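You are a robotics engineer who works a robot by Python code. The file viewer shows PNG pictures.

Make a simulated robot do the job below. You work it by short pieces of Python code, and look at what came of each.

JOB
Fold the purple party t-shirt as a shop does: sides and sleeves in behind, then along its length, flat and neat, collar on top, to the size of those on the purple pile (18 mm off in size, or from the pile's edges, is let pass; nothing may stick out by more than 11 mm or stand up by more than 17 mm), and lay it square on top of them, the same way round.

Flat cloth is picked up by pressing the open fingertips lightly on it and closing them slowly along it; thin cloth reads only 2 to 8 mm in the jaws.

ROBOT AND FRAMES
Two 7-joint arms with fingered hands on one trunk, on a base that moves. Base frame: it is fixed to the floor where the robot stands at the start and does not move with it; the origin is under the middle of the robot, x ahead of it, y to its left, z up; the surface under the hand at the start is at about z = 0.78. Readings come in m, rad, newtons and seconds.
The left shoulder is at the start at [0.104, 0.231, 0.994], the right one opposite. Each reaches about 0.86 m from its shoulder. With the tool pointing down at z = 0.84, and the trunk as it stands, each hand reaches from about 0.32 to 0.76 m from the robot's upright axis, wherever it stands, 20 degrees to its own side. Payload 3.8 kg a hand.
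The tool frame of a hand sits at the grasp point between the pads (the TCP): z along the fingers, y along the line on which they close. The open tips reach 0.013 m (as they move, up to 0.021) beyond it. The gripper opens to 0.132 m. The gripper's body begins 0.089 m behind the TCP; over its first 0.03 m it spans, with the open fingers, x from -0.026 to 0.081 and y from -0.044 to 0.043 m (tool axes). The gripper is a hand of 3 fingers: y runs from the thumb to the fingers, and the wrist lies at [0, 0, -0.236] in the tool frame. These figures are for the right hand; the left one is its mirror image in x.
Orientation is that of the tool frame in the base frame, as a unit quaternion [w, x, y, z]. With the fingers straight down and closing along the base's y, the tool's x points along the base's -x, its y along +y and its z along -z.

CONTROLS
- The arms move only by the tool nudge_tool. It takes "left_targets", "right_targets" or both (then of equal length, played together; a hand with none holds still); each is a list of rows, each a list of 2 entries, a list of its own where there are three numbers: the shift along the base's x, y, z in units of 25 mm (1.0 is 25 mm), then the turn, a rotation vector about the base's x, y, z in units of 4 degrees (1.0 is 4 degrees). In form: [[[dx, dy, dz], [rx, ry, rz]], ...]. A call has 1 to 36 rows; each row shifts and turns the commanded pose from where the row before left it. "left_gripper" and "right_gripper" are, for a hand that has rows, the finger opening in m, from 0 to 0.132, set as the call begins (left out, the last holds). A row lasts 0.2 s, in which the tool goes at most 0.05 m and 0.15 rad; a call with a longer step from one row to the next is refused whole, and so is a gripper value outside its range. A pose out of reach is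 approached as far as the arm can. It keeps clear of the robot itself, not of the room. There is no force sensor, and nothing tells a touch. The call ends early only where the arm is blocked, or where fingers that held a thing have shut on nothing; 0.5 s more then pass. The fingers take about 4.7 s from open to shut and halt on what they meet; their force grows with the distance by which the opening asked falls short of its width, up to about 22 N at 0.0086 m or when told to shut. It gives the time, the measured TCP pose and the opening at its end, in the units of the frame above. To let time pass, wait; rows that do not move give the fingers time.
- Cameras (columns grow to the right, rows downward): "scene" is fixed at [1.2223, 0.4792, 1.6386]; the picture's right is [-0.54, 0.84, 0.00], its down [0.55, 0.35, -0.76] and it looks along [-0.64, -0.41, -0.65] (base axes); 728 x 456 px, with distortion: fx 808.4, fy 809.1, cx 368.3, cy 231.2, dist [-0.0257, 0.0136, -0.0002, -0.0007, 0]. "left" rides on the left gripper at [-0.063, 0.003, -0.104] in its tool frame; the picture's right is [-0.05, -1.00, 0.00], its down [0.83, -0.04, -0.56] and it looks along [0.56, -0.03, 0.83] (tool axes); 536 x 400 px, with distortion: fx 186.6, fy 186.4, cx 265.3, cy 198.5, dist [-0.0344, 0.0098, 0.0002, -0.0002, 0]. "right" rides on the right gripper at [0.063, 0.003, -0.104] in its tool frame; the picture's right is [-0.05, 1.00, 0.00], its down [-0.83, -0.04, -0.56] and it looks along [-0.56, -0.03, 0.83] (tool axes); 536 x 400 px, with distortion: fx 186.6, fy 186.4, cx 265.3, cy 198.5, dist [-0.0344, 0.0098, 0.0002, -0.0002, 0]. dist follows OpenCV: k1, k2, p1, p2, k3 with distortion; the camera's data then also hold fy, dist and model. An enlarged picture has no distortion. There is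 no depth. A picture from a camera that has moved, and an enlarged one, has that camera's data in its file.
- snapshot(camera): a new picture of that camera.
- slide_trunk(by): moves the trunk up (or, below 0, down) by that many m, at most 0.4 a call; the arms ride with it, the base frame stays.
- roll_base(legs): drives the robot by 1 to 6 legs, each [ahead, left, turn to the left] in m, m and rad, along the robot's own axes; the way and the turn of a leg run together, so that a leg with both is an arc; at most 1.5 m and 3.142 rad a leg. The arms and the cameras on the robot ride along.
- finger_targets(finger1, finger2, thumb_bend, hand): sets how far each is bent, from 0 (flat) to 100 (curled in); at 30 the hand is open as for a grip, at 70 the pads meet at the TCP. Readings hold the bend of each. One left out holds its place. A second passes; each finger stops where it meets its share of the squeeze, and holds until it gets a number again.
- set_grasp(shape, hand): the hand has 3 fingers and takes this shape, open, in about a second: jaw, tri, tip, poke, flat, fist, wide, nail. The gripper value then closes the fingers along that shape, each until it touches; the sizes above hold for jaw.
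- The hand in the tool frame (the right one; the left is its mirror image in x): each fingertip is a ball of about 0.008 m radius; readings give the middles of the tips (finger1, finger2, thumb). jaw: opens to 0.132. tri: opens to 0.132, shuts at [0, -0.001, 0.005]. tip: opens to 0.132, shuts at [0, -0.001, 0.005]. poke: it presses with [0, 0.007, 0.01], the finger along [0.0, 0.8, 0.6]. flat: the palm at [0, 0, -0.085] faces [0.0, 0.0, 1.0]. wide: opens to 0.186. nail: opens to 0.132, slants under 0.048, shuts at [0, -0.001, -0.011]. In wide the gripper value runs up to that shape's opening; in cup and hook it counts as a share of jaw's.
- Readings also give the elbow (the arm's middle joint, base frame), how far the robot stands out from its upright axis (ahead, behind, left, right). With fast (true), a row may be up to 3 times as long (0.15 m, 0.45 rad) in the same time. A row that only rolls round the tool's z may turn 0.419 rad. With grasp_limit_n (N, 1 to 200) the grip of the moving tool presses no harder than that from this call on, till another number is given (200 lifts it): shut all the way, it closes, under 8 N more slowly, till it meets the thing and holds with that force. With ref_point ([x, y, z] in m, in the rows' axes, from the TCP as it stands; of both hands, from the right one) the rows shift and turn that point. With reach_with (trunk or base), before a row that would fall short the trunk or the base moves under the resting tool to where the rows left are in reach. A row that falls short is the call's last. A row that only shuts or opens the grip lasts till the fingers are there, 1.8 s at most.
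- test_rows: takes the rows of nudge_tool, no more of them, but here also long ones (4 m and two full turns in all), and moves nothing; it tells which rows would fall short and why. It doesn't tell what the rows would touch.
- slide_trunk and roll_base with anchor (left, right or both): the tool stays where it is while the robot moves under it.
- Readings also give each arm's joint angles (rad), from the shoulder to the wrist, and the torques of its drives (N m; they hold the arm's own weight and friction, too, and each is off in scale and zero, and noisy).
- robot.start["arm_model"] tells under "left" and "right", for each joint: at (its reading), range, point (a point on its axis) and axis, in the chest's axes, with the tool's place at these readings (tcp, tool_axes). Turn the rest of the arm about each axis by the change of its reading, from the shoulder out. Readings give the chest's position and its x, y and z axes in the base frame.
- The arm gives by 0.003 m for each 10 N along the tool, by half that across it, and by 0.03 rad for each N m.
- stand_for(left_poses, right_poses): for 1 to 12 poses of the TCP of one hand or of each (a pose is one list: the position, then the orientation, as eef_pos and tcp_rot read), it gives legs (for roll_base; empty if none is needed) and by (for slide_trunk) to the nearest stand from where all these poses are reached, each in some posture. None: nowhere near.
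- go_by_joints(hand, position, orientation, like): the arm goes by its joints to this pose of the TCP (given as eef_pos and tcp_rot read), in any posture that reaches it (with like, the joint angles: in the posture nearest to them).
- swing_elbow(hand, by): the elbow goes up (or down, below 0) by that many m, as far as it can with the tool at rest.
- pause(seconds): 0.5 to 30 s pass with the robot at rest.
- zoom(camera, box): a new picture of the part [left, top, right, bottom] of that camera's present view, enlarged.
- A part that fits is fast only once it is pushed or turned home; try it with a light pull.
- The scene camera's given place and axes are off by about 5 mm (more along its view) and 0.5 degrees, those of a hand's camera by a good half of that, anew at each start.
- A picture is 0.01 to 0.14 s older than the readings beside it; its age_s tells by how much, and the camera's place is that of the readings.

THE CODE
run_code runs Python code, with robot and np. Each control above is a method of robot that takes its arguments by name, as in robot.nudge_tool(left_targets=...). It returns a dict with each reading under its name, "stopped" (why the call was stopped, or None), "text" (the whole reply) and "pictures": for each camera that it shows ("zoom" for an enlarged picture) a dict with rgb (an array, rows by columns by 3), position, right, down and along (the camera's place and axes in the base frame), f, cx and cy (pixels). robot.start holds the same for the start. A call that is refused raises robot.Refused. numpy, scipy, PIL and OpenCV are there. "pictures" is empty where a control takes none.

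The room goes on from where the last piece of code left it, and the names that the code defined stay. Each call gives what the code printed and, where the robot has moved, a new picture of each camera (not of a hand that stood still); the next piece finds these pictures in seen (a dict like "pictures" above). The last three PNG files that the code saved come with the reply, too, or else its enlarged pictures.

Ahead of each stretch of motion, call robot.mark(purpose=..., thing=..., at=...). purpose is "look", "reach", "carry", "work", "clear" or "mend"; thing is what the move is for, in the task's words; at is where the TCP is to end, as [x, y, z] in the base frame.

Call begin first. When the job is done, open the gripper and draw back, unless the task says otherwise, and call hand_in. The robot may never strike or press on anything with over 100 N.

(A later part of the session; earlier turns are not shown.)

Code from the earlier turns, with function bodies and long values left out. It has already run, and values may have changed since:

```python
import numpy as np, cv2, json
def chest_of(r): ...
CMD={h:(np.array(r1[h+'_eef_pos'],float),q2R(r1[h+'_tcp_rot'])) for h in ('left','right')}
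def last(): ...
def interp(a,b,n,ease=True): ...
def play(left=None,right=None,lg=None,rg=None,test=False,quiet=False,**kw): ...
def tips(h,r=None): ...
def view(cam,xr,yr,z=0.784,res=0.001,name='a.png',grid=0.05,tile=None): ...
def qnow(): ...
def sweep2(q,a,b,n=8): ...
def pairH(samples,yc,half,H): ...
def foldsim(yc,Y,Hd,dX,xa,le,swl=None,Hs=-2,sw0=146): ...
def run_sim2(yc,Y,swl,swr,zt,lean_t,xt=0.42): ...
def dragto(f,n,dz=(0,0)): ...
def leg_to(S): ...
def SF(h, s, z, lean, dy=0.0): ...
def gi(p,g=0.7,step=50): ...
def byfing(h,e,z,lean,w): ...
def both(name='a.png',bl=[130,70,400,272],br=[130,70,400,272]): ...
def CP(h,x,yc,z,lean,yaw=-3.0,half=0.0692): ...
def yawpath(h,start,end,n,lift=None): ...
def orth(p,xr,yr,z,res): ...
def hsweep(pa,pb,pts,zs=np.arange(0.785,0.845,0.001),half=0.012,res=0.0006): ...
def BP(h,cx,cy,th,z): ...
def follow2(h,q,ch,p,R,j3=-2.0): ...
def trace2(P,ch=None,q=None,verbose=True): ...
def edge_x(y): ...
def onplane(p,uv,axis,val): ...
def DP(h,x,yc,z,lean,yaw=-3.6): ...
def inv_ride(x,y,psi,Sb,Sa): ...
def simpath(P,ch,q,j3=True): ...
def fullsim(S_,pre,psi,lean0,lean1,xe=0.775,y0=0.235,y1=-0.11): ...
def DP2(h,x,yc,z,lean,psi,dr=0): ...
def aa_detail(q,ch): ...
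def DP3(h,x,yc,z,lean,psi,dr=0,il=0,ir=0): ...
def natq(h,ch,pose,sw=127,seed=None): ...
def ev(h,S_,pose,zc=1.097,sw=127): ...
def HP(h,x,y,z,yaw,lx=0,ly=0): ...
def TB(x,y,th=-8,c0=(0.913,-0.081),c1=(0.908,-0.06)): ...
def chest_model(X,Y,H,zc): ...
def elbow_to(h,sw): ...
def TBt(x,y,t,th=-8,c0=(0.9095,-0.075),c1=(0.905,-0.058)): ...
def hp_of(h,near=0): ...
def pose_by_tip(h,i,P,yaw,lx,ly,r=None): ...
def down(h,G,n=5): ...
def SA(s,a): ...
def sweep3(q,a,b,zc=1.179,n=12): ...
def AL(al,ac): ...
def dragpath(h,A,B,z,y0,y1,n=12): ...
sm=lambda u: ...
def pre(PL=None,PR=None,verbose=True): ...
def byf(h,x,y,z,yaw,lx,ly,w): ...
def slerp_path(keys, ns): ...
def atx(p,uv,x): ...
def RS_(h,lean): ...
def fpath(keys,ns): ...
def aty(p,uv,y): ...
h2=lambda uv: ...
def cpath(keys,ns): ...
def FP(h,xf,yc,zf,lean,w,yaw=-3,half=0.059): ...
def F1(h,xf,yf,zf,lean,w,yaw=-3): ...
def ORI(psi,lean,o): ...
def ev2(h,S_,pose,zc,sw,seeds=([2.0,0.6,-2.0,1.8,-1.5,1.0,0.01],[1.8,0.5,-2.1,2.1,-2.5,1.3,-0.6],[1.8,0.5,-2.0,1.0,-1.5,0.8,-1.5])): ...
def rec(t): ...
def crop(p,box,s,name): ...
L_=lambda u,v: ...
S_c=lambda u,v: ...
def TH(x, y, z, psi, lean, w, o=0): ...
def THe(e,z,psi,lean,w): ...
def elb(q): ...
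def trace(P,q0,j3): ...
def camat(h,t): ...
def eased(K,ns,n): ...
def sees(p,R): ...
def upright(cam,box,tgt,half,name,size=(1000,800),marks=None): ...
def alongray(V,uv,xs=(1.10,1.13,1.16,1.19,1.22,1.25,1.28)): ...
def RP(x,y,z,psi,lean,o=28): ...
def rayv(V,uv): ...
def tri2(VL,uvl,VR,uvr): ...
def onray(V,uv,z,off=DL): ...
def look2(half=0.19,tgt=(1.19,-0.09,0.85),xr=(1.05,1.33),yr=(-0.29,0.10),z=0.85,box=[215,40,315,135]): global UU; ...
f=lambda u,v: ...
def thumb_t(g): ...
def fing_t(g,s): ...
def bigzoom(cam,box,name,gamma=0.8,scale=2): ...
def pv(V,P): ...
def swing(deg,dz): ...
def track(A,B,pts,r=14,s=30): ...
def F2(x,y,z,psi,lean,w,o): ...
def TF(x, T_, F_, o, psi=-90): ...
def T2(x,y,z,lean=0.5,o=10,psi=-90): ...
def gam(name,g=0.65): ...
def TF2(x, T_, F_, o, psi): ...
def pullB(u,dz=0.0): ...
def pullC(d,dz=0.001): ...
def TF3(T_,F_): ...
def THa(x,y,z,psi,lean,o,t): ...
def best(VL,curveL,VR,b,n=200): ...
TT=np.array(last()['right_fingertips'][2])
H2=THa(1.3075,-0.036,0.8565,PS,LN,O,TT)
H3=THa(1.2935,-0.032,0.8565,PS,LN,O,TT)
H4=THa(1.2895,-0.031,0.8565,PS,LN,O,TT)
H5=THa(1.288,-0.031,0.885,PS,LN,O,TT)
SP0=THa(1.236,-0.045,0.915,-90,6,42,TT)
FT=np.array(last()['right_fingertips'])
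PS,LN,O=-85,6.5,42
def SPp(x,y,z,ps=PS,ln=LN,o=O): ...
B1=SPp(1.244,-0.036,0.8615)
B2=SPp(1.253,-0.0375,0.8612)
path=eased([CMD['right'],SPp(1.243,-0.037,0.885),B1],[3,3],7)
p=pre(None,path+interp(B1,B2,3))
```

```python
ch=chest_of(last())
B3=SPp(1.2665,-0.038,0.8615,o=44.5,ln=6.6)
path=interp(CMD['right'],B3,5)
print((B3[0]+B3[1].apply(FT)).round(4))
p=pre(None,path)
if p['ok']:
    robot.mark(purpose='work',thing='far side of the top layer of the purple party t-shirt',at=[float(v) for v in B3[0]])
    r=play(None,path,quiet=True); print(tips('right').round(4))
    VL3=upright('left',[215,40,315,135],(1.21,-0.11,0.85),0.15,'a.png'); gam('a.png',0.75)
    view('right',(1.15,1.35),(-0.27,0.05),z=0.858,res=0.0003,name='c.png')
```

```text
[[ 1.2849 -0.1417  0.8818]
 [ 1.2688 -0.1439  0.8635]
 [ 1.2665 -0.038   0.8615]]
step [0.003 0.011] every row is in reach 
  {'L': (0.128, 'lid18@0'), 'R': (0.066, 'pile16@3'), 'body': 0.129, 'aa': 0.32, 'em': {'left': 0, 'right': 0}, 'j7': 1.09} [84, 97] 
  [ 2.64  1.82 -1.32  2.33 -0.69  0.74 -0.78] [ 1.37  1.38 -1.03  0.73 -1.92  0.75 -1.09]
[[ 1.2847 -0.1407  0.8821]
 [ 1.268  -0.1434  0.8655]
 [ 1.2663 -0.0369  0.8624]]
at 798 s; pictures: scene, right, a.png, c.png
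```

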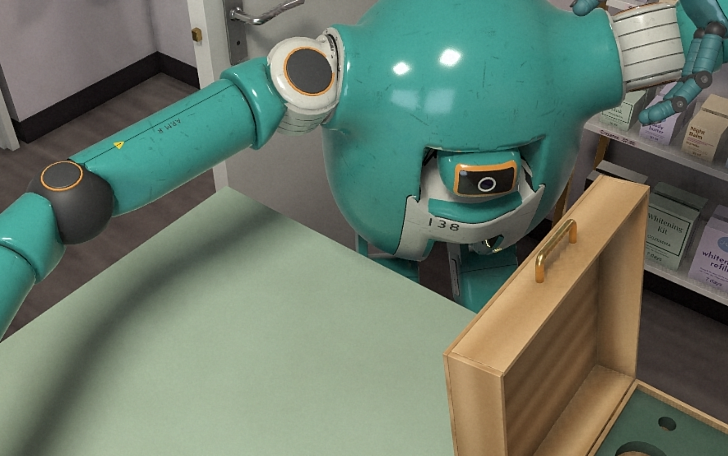

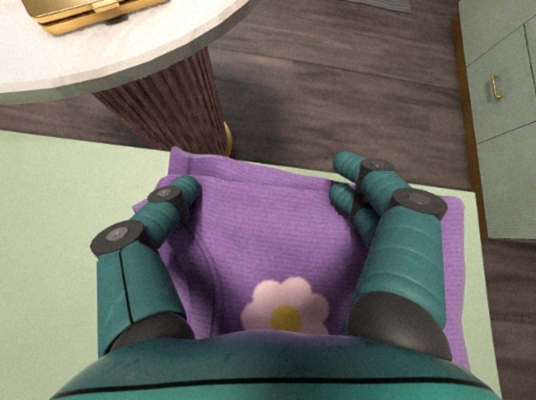

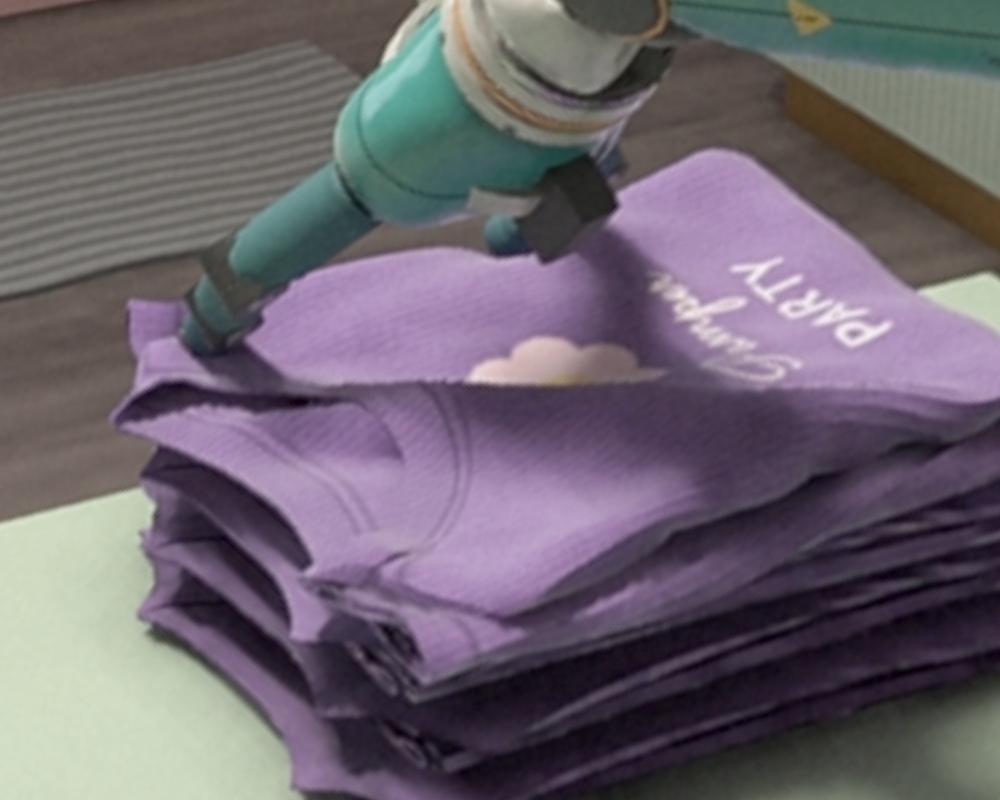

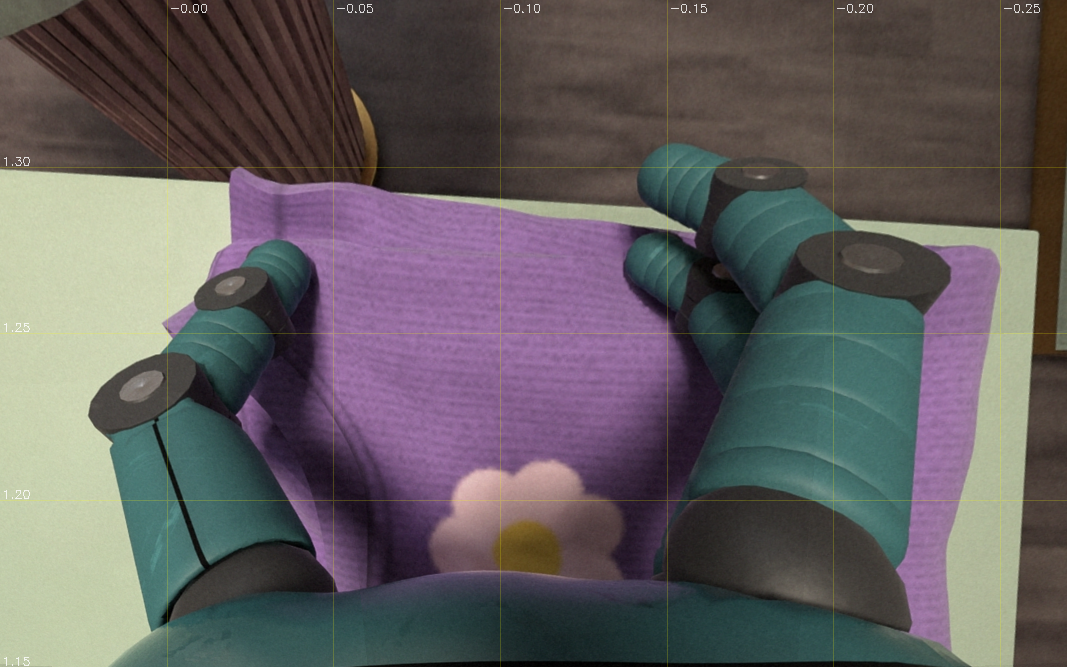

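```python
ch=chest_of(last())
P0=CMD['right']
OV=RP(1.185,-0.12,0.965,-90,3,40)
path=eased([P0,(P0[0]+[-0.002,0,0.028],P0[1]),OV],[4,6],11)
p=pre(None,path)
if p['ok']:
    robot.mark(purpose='clear',thing='far side of the top layer of the purple party t-shirt',at=[float(v) for v in OV[0]])
    r=play(None,path,rg=0.12,quiet=True) if False else play(None,path,quiet=True); print(tips('right').round(4), r['right_opening'],r['stopped'])
    VL=upright('left',[215,40,315,135],(1.19,-0.11,0.85),0.17,'a.png'); gam('a.png',0.75)
    VR=bigzoom('right',[140,70,400,270],'b.png',gamma=0.8,scale=2)
    view('right',(1.05,1.33),(-0.29,0.10),z=0.858,res=0.0004,name='c.png')
```

```text
step [0.026 0.033] every row is in reach 
  {'L': (0.128, 'lid18@0'), 'R': (0.067, 'pile16@0'), 'body': 0.129, 'aa': 0.32, 'em': {'left': 0, 'right': 0}, 'j7': 1.1} [84, 102] 
  [ 2.64  1.82 -1.32  2.33 -0.69  0.74 -0.78] [ 1.34  1.77 -0.99  1.28 -1.84  1.   -0.8 ]
[[ 1.1976 -0.1714  0.9723]
 [ 1.1796 -0.1717  0.9569]
 [ 1.1878 -0.0654  0.9594]] 0.0895 None
at 801 s; pictures: scene, right, a.png, b.png, c.png
```

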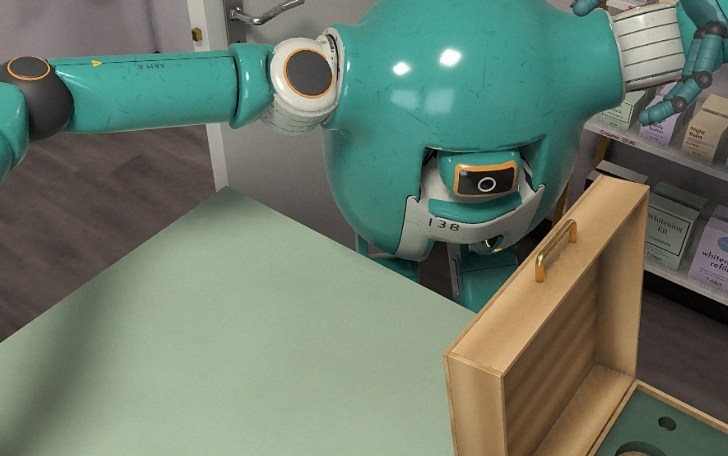

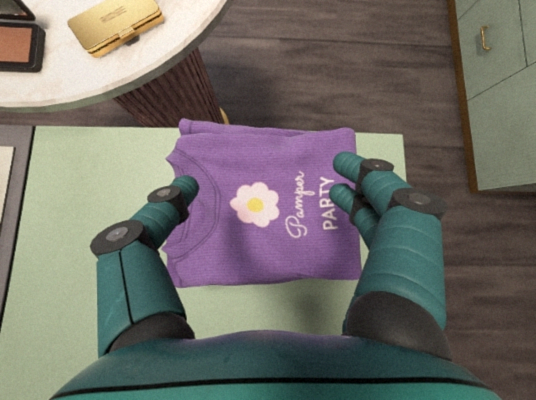

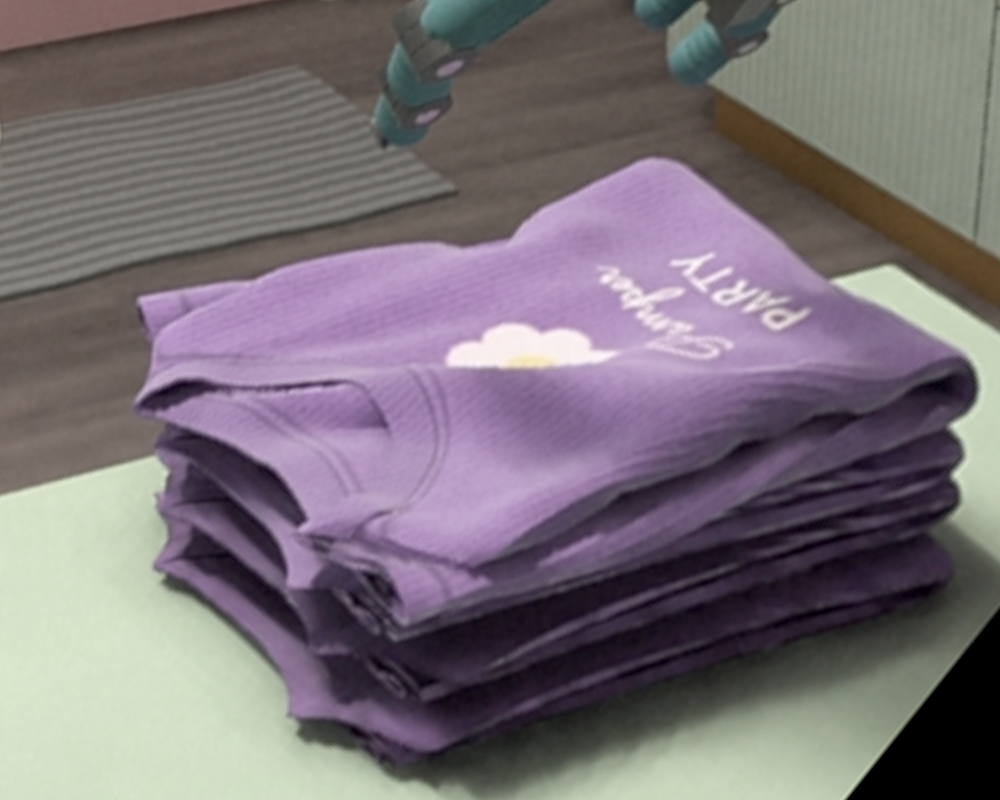

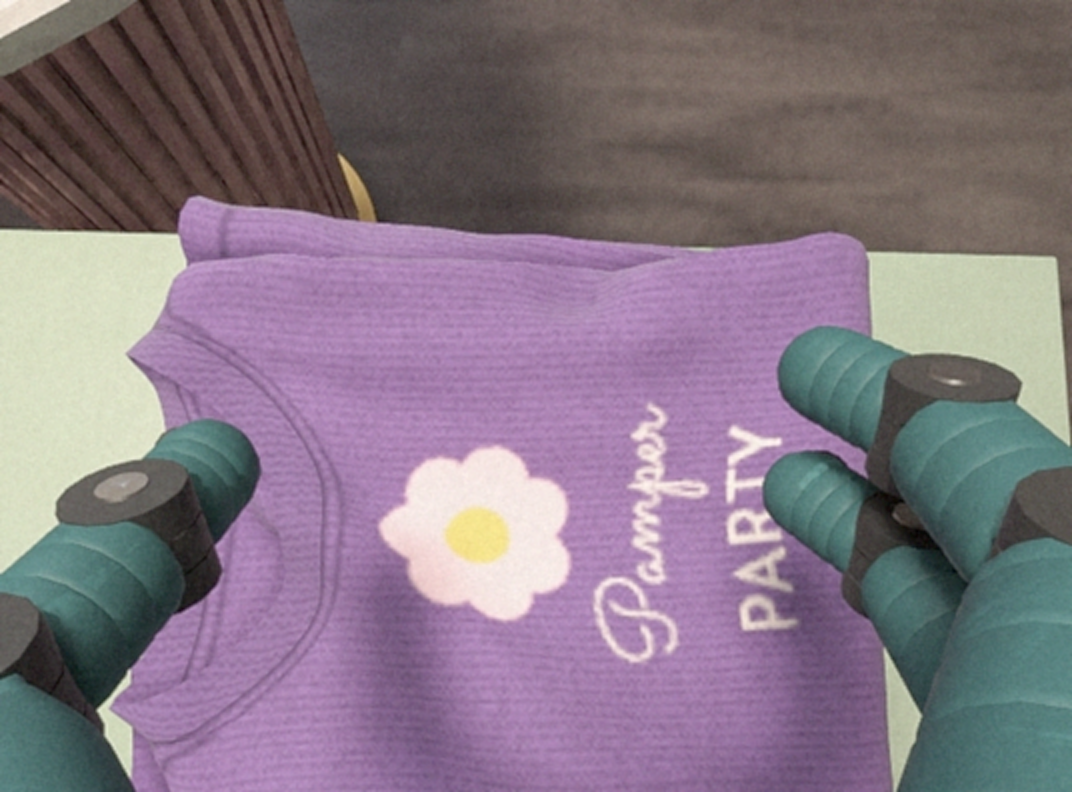

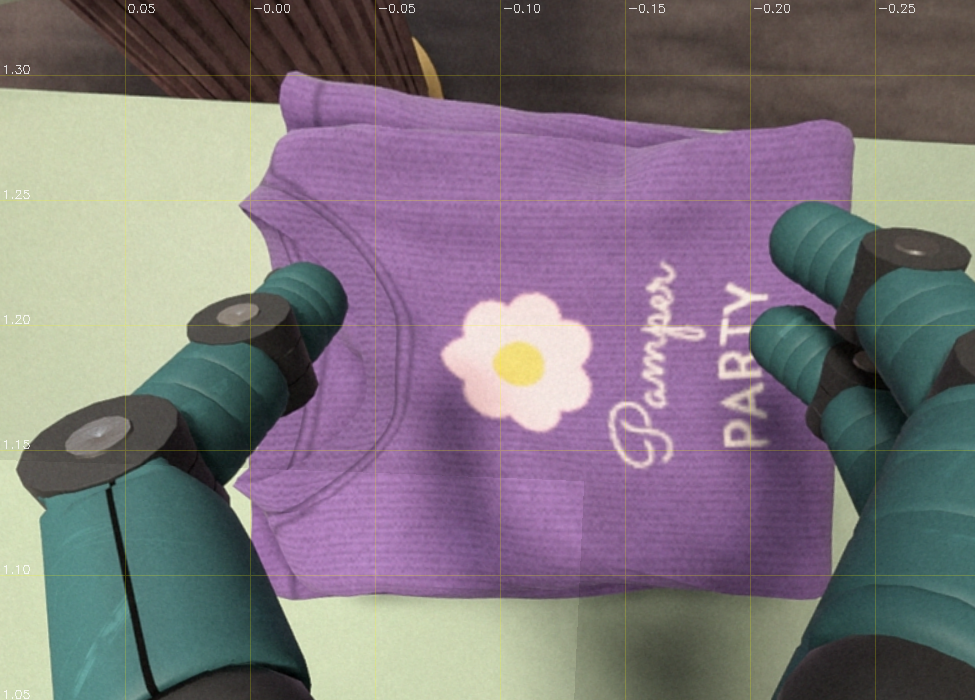

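```python
ch=chest_of(last())
FT=np.array(last()['right_fingertips']); print(FT.round(4))
def NF(x,y,z,ps,ln,o): return THa(x,y,z,ps,ln,o,FT[1])
PS,LN,O=-90,-5,40
C1=NF(1.250,-0.098,0.8628,PS,LN,O); C2=NF(1.250,-0.122,0.8632,PS,LN,O)
print((C1[0]+C1[1].apply(FT)).round(3))
path=eased([CMD['right'],NF(1.248,-0.099,0.895,PS,LN,O),C1],[7,3.5],11)
p=pre(None,path+interp(C1,C2,6))
if p['ok']:
    robot.mark(purpose='reach',thing='far shoulder of the purple party t-shirt',at=[float(v) for v in C1[0]])
    r=play(None,path,quiet=True); print(tips('right').round(4))
    robot.mark(purpose='work',thing='far shoulder of the purple party t-shirt',at=[float(v) for v in C2[0]])
    r=play(None,interp(C1,C2,6),quiet=True); print(tips('right').round(4))
    VL3=upright('left',[215,40,315,135],(1.21,-0.11,0.85),0.15,'a.png'); gam('a.png',0.75)
    view('right',(1.15,1.35),(-0.27,0.05),z=0.856,res=0.0003,name='c.png')
```

```text
[[ 0.0123  0.053   0.0047]
 [-0.0114  0.0525  0.0048]
 [ 0.     -0.0535  0.004 ]]
[[ 1.268 -0.1    0.878]
 [ 1.25  -0.098  0.863]
 [ 1.258  0.007  0.88 ]]
step [0.025 0.03 ] every row is in reach 
  {'L': (0.128, 'lid18@0'), 'R': (0.079, 'pile16@10'), 'body': 0.13, 'aa': 0.32, 'em': {'left': 0, 'right': 0}, 'j7': 1.04} [84, 92] 
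  [ 2.64  1.82 -1.32  2.33 -0.69  0.74 -0.78] [ 1.37  1.38 -0.94  0.72 -1.8   0.84 -1.04]
[[ 1.2684 -0.0985  0.8778]
 [ 1.2503 -0.0966  0.8626]
 [ 1.2586  0.0083  0.8803]]
[[ 1.2685 -0.1226  0.8783]
 [ 1.2504 -0.1207  0.8631]
 [ 1.2582 -0.0143  0.8811]]
at 806 s; pictures: scene, right, a.png, c.png
```

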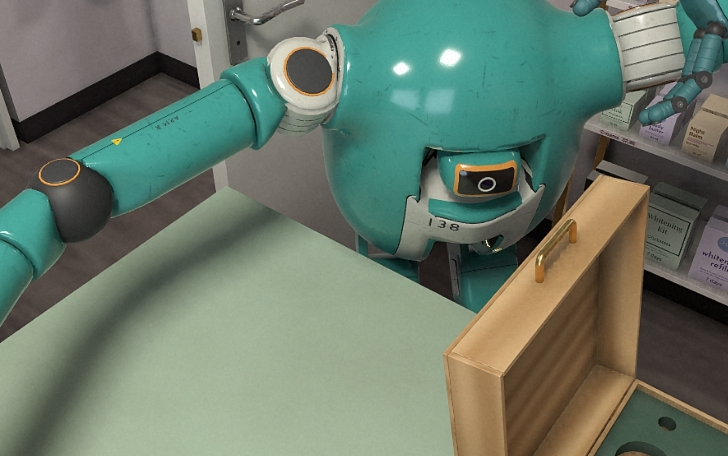

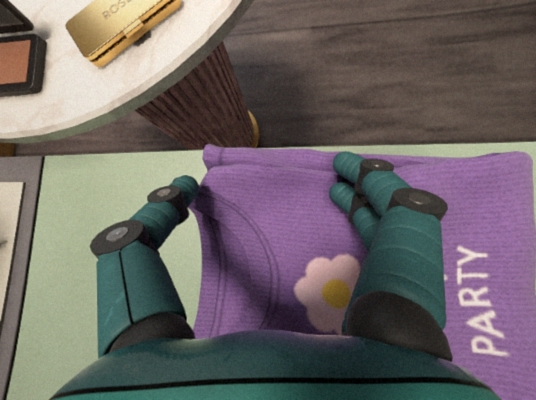

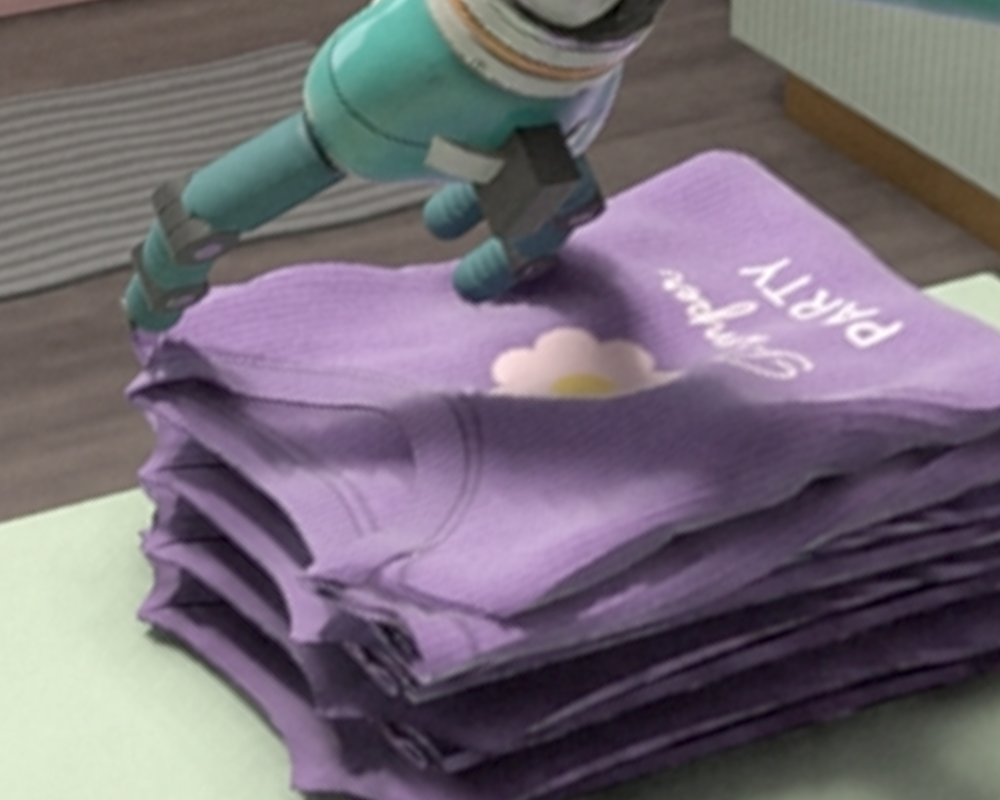

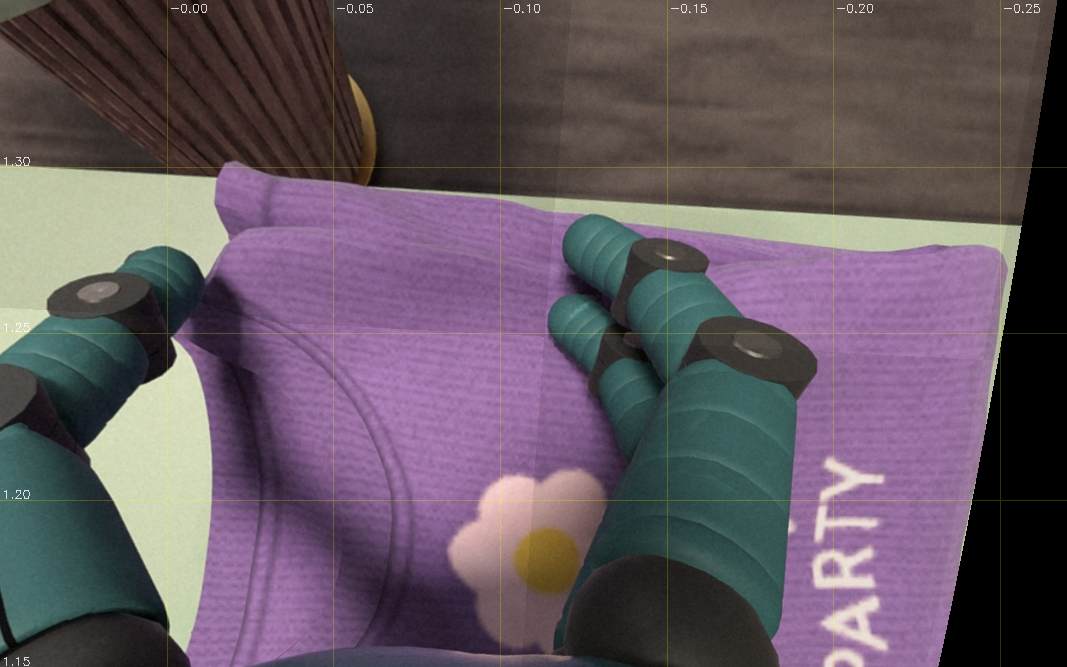

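```python
ch=chest_of(last())
C3=NF(1.250,-0.1235,0.8595,PS,LN-1.5,O); C4=NF(1.250,-0.140,0.8597,PS,LN-1.5,O)
path=interp(CMD['right'],C3,2)+interp(C3,C4,5)
p=pre(None,path)
if p['ok']:
    robot.mark(purpose='work',thing='far shoulder of the purple party t-shirt',at=[float(v) for v in C4[0]])
    r=play(None,path,quiet=True); print(tips('right').round(4))
    VL3=upright('left',[215,40,315,135],(1.21,-0.11,0.85),0.15,'a.png'); gam('a.png',0.75)
    view('right',(1.15,1.35),(-0.27,0.05),z=0.856,res=0.0003,name='c.png')
```

```text
step [0.004 0.013] every row is in reach 
  {'L': (0.128, 'lid18@0'), 'R': (0.077, 'pile16@1'), 'body': 0.13, 'aa': 0.32, 'em': {'left': 0, 'right': 0}, 'j7': 1.09} [84, 93] 
  [ 2.64  1.82 -1.32  2.33 -0.69  0.74 -0.78] [ 1.32  1.4  -0.89  0.72 -1.74  0.82 -1.09]
[[ 1.2685 -0.1413  0.875 ]
 [ 1.2504 -0.1391  0.8599]
 [ 1.2582 -0.033   0.8796]]
at 808 s; pictures: scene, right, a.png, c.png
```

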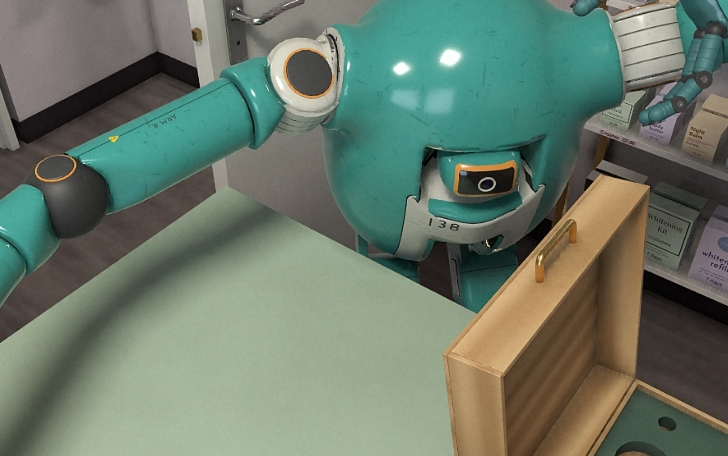

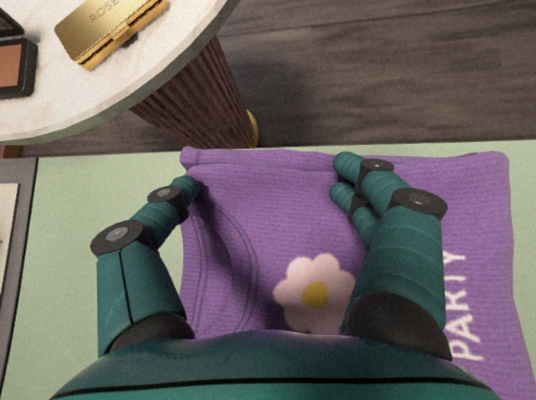

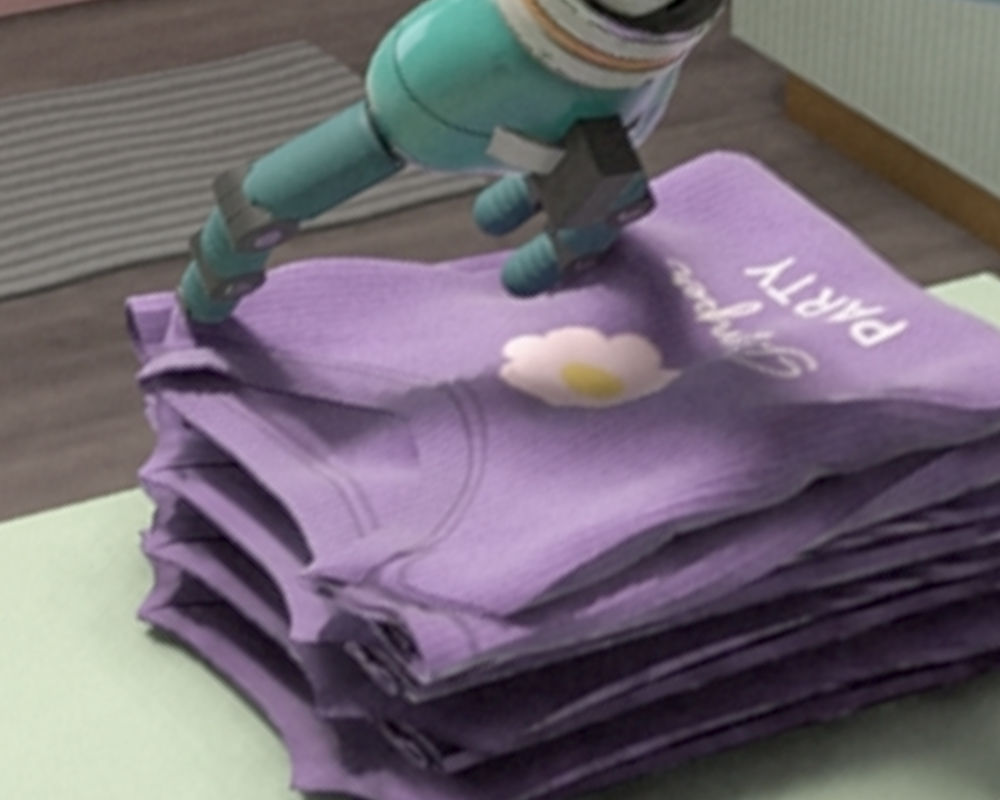

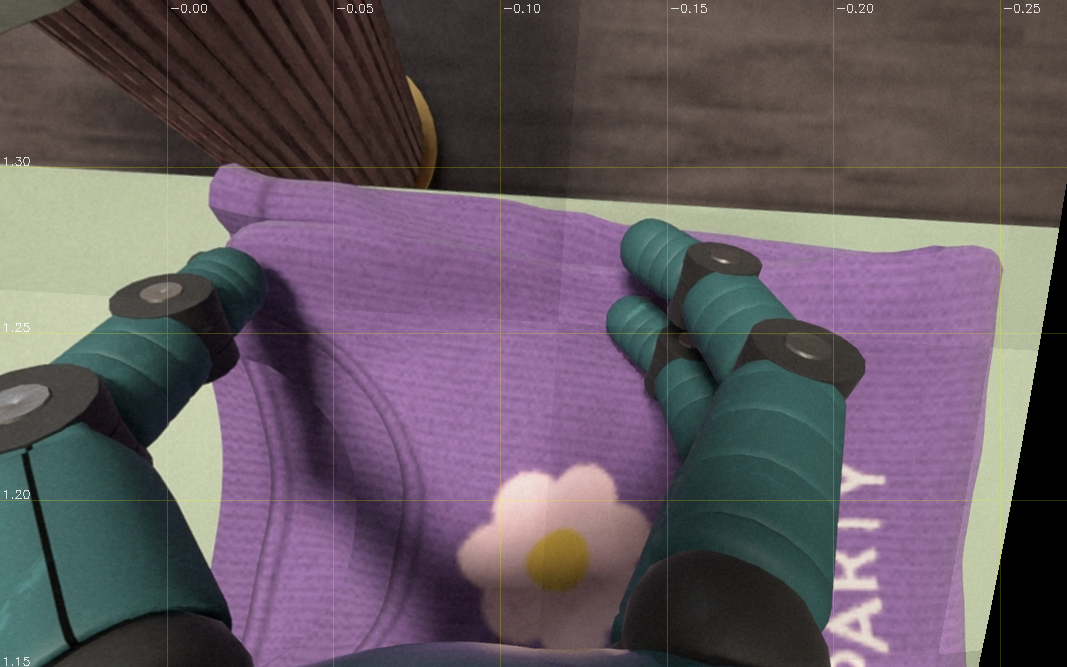

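```python
ch=chest_of(last())
P0=CMD['right']
def TB(x,y,z,ps,ln,o): return THa(x,y,z,ps,ln,o,FT[2])
PS,LN,O=-90,32,38
D0=TB(1.236,0.022,0.878,PS,LN,O)
path=eased([P0,(P0[0]+[0,0,0.018],P0[1]),TB(1.243,0.0,0.900,PS,12,39),D0],[3,3,4],12)
p=pre(None,path)
print([(P[0]+P[1].apply(FT))[:,2].min().round(3) for P in path])
if p['ok']:
    robot.mark(purpose='reach',thing='inner corner of the far hem flap of the purple party t-shirt',at=[float(v) for v in D0[0]])
    r=play(None,path,quiet=True); print(tips('right').round(4))
    VL2=upright('left',[240,60,295,115],(1.24,-0.03,0.858),0.07,'a.png'); gam('a.png',0.7)
    VR2=bigzoom('right',[160,120,320,270],'b.png',gamma=0.75,scale=2)
    view('right',(1.15,1.35),(-0.27,0.05),z=0.852,res=0.0003,name='c.png')
```

```text
step [0.024 0.139] every row is in reach 
  {'L': (0.128, 'lid18@0'), 'R': (0.078, 'pile16@0'), 'body': 0.13, 'aa': 0.318, 'em': {'left': 0, 'right': 0}, 'j7': 1.1} [84, 95] 
  [ 2.64  1.82 -1.32  2.33 -0.69  0.74 -0.78] [ 1.68  1.12 -1.23  0.62 -2.33  1.25 -0.99]
[np.float64(0.861), np.float64(0.864), np.float64(0.868), np.float64(0.875), np.float64(0.887), np.float64(0.902), np.float64(0.899), np.float64(0.893), np.float64(0.888), np.float64(0.883), np.float64(0.879), np.float64(0.878)]
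[[ 1.2464 -0.0642  0.9397]
 [ 1.2279 -0.0715  0.9269]
 [ 1.2359  0.0242  0.8771]]
at 811 s; pictures: scene, right, a.png, b.png, c.png
```

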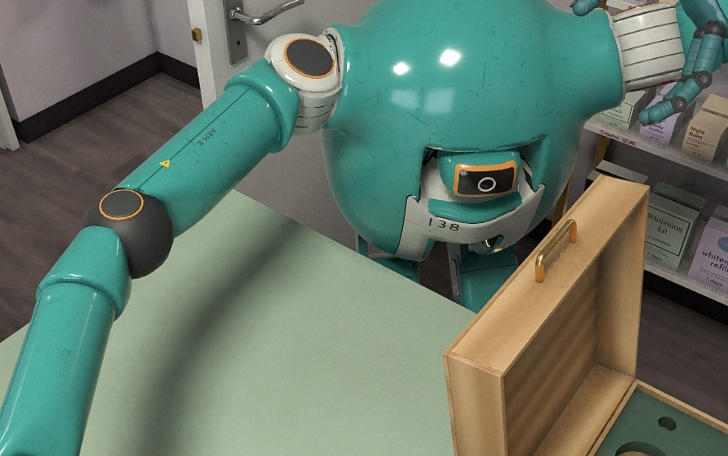

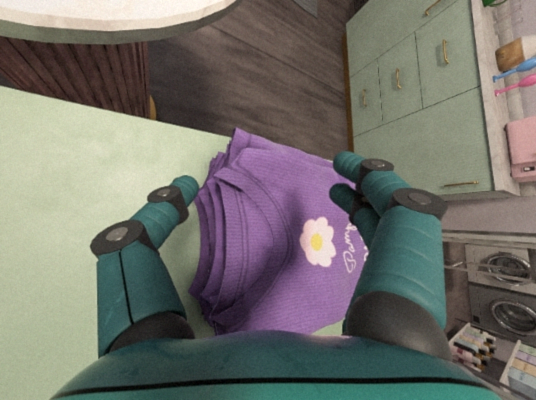

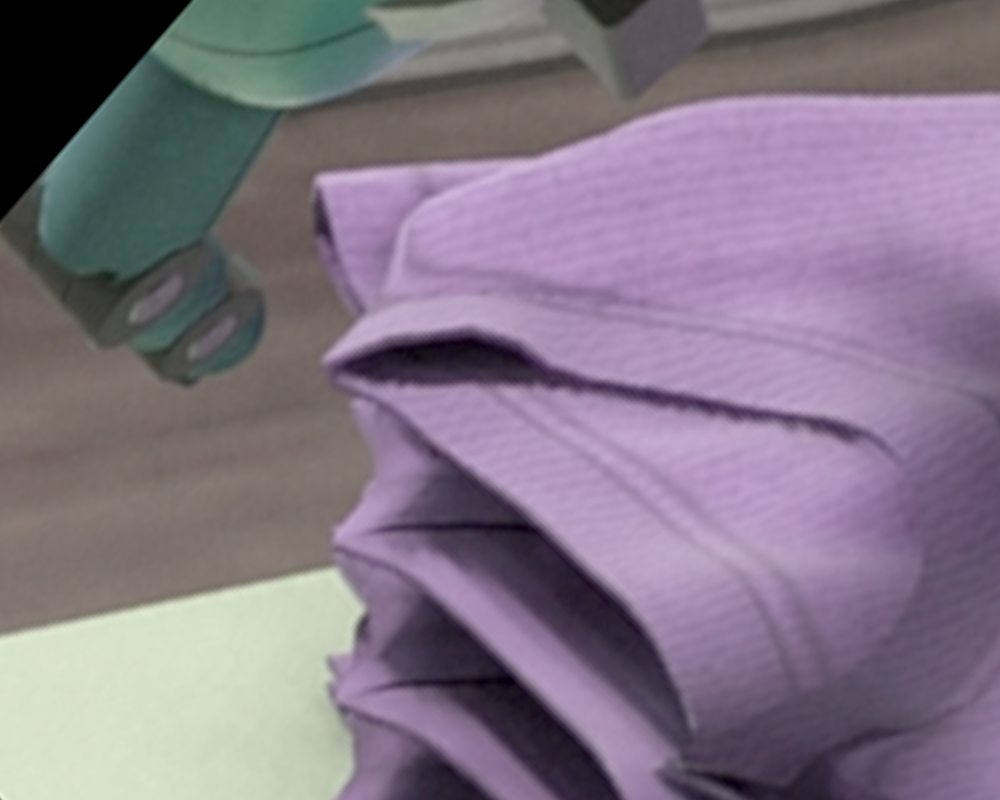

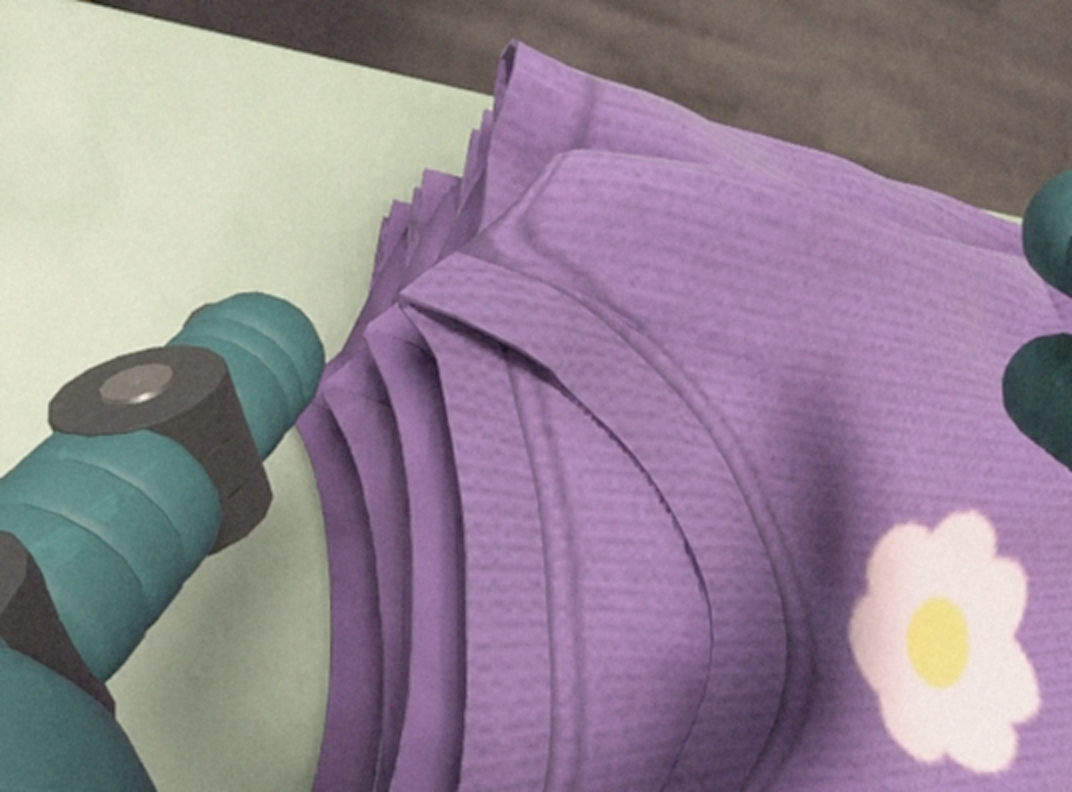

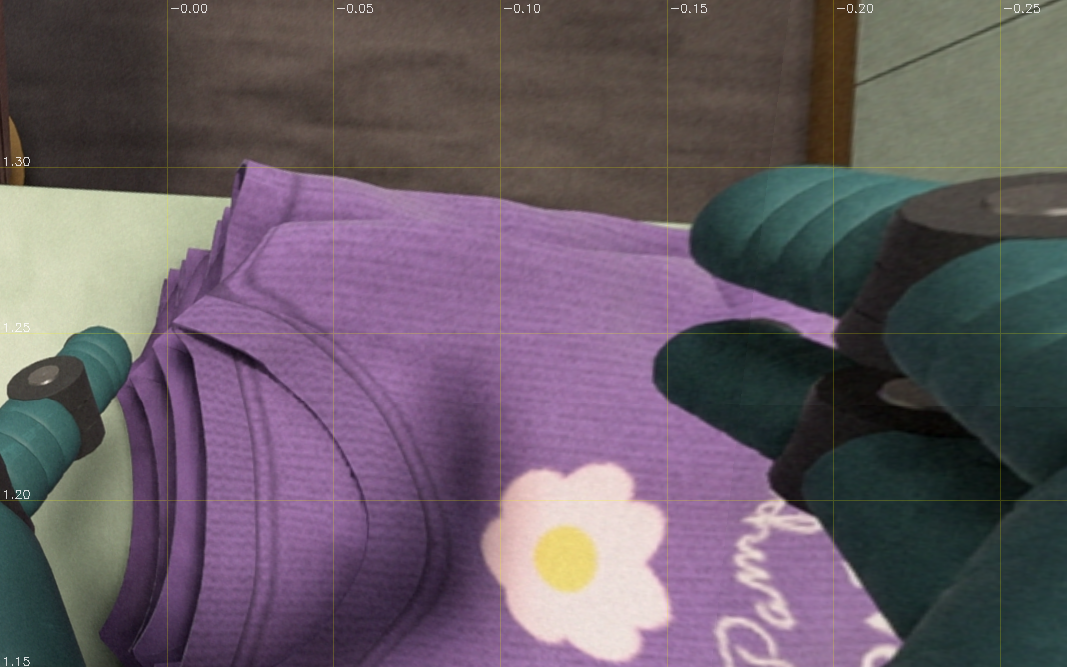

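```python
for n,a,b in [('far tip',(323,360),(400,295)),('band corner',(385,405),(425,345)),('hem corner top',(318,177),(515,41)),('shoulder',(415,205),(570,152)),('thumb',(215,325),(262,352))]:
    print(n,tri2(VL2,a,VR2,b))
bandL=[(330,375),(385,405),(450,450),(520,505),(580,555),(630,605),(665,665),(690,730)]
for b in [(437,375),(450,450),(463,550),(465,650)]: print(b,best(VL2,bandL,VR2,b))
print(tips('right').round(4))
```

```text
far tip (array([1.252, 0.003, 0.861]), 0.0029)
band corner (array([ 1.245, -0.002,  0.856]), 0.0025)
hem corner top (array([ 1.295, -0.016,  0.867]), 0.0021)
shoulder (array([ 1.276, -0.023,  0.87 ]), 0.0029)
thumb (array([1.24 , 0.026, 0.877]), 0.0029)
(437, 375) (array([ 1.24 , -0.009,  0.847]), 0.0, array([462., 459.]))
(450, 450) (array([ 1.227, -0.012,  0.846]), 0.0, array([519., 504.]))
(463, 550) (array([ 1.21 , -0.014,  0.843]), 0.0, array([596., 571.]))
(465, 650) (array([ 1.191, -0.015,  0.838]), 0.0004, array([663., 662.]))
[[ 1.2464 -0.0642  0.9397]
 [ 1.2279 -0.0715  0.9269]
 [ 1.2359  0.0242  0.8771]]
at 811 s; pictures: none, as the robot has not moved
```

```python
ch=chest_of(last())
FT=np.array(last()['right_fingertips'])
PS,LN,O=-90,32,38
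D1=TB(1.245,0.016,0.8578,PS,LN,O); D2=TB(1.246,-0.006,0.8572,PS,LN,O)
path=eased([CMD['right'],TB(1.243,0.021,0.862,PS,LN,O),D1,D2],[2.5,1.2,4],9)
p=pre(None,path)
if p['ok']:
    robot.mark(purpose='reach',thing='inner corner of the far hem flap of the purple party t-shirt',at=[float(v) for v in D2[0]])
    r=play(None,path,quiet=True); print(tips('right').round(4))
    VL2=upright('left',[240,60,295,115],(1.24,-0.03,0.858),0.07,'a.png'); gam('a.png',0.7)
    VR2=bigzoom('right',[130,110,290,260],'b.png',gamma=0.75,scale=2)
```

```text
step [0.007 0.   ] every row is in reach 
  {'L': (0.128, 'lid18@0'), 'R': (0.08, 'pile16@5'), 'body': 0.13, 'aa': 0.318, 'em': {'left': 0, 'right': 0}, 'j7': 1.04} [84, 95] 
  [ 2.64  1.82 -1.32  2.33 -0.69  0.74 -0.78] [ 1.63  1.12 -1.22  0.56 -2.32  1.17 -1.03]
[[ 1.2573 -0.093   0.9201]
 [ 1.2388 -0.1003  0.9073]
 [ 1.247  -0.0045  0.8576]]
at 813 s; pictures: scene, right, a.png, b.png
```

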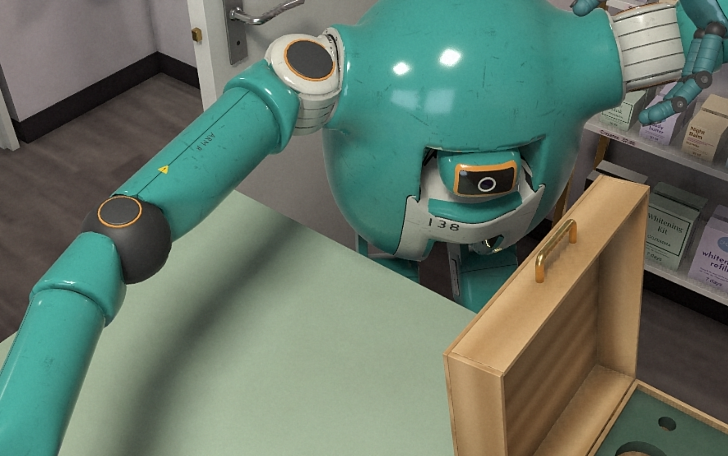

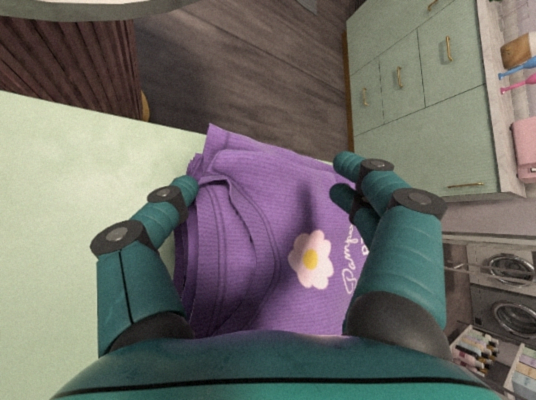

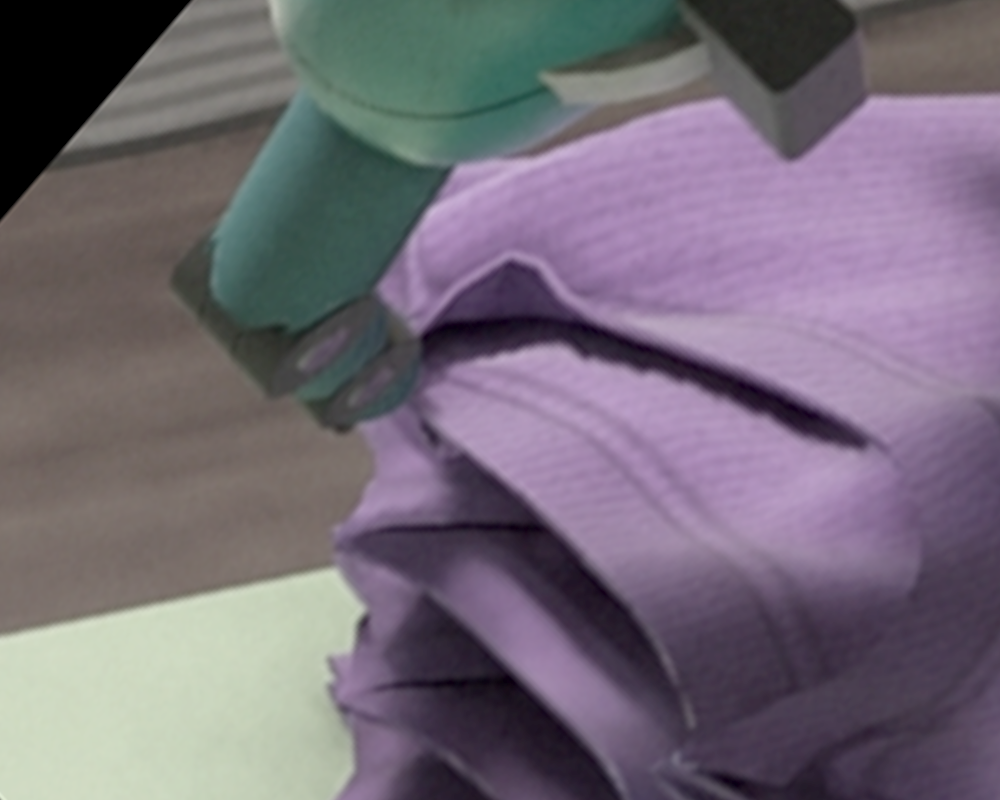

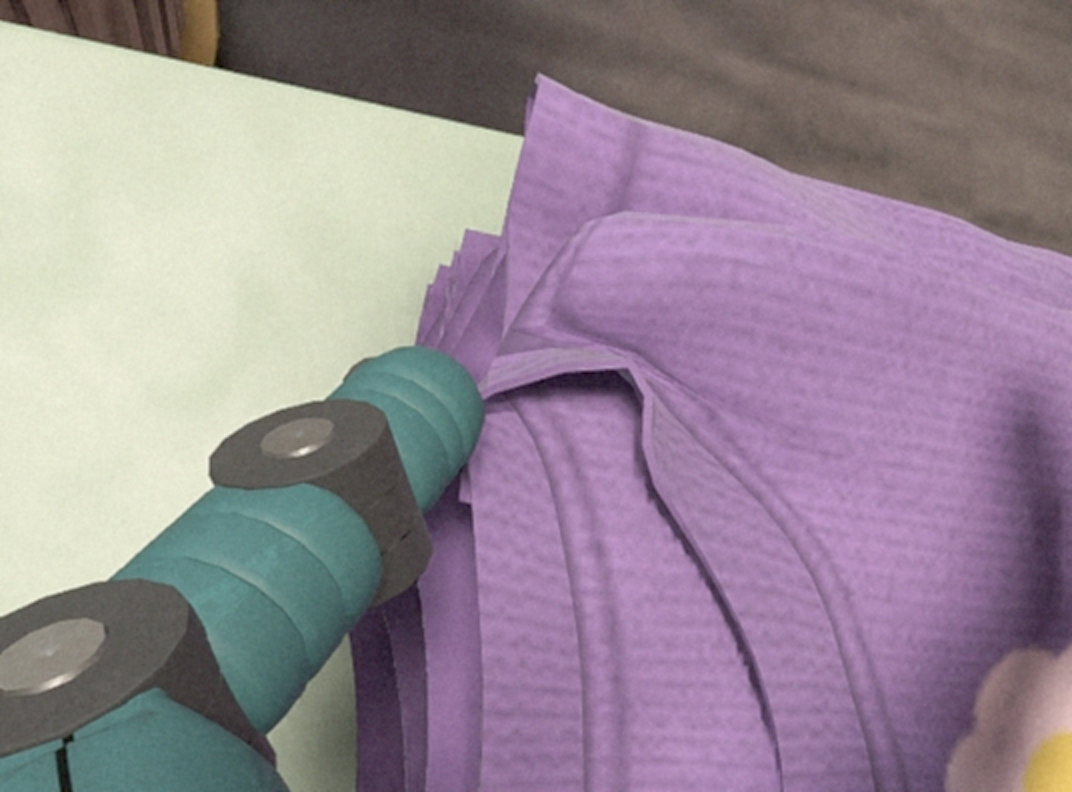

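```python
print('flap inner corner',tri2(VL2,(445,458),VR2,(460,500)), onray(VR2,(460,500),0.849,0), onray(VR2,(503,335),0.853,0),'thumb',tri2(VL2,(372,372),VR2,(420,408)))
ch=chest_of(last())
D3=TB(1.245,-0.016,0.8590,PS,LN,O); D4=TB(1.2445,-0.0215,0.8570,PS,LN,O)
path=eased([CMD['right'],D3,D4],[3,2],6)
p=pre(None,path)
if p['ok']:
    robot.mark(purpose='reach',thing='inner corner of the far hem flap of the purple party t-shirt',at=[float(v) for v in D4[0]])
    r=play(None,path,quiet=True); print(tips('right').round(4))
    VL2=upright('left',[240,60,295,115],(1.24,-0.03,0.858),0.07,'a.png'); gam('a.png',0.7)
    VR2=bigzoom('right',[130,110,290,260],'b.png',gamma=0.75,scale=2)
```

```text
flap inner corner (array([ 1.239, -0.009,  0.849]), 0.0029) [ 1.238 -0.012  0.849] [ 1.261 -0.017  0.853] thumb (array([ 1.251, -0.003,  0.858]), 0.0026)
step [0.004 0.   ] every row is in reach 
  {'L': (0.128, 'lid18@0'), 'R': (0.08, 'pile16@4'), 'body': 0.13, 'aa': 0.319, 'em': {'left': 0, 'right': 0}, 'j7': 1.02} [84, 97] 
  [ 2.64  1.82 -1.32  2.33 -0.69  0.74 -0.78] [ 1.6   1.18 -1.22  0.63 -2.31  1.17 -1.01]
[[ 1.2551 -0.1088  0.9198]
 [ 1.2366 -0.1161  0.907 ]
 [ 1.2457 -0.022   0.8584]]
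at 815 s; pictures: scene, right, a.png, b.png
```

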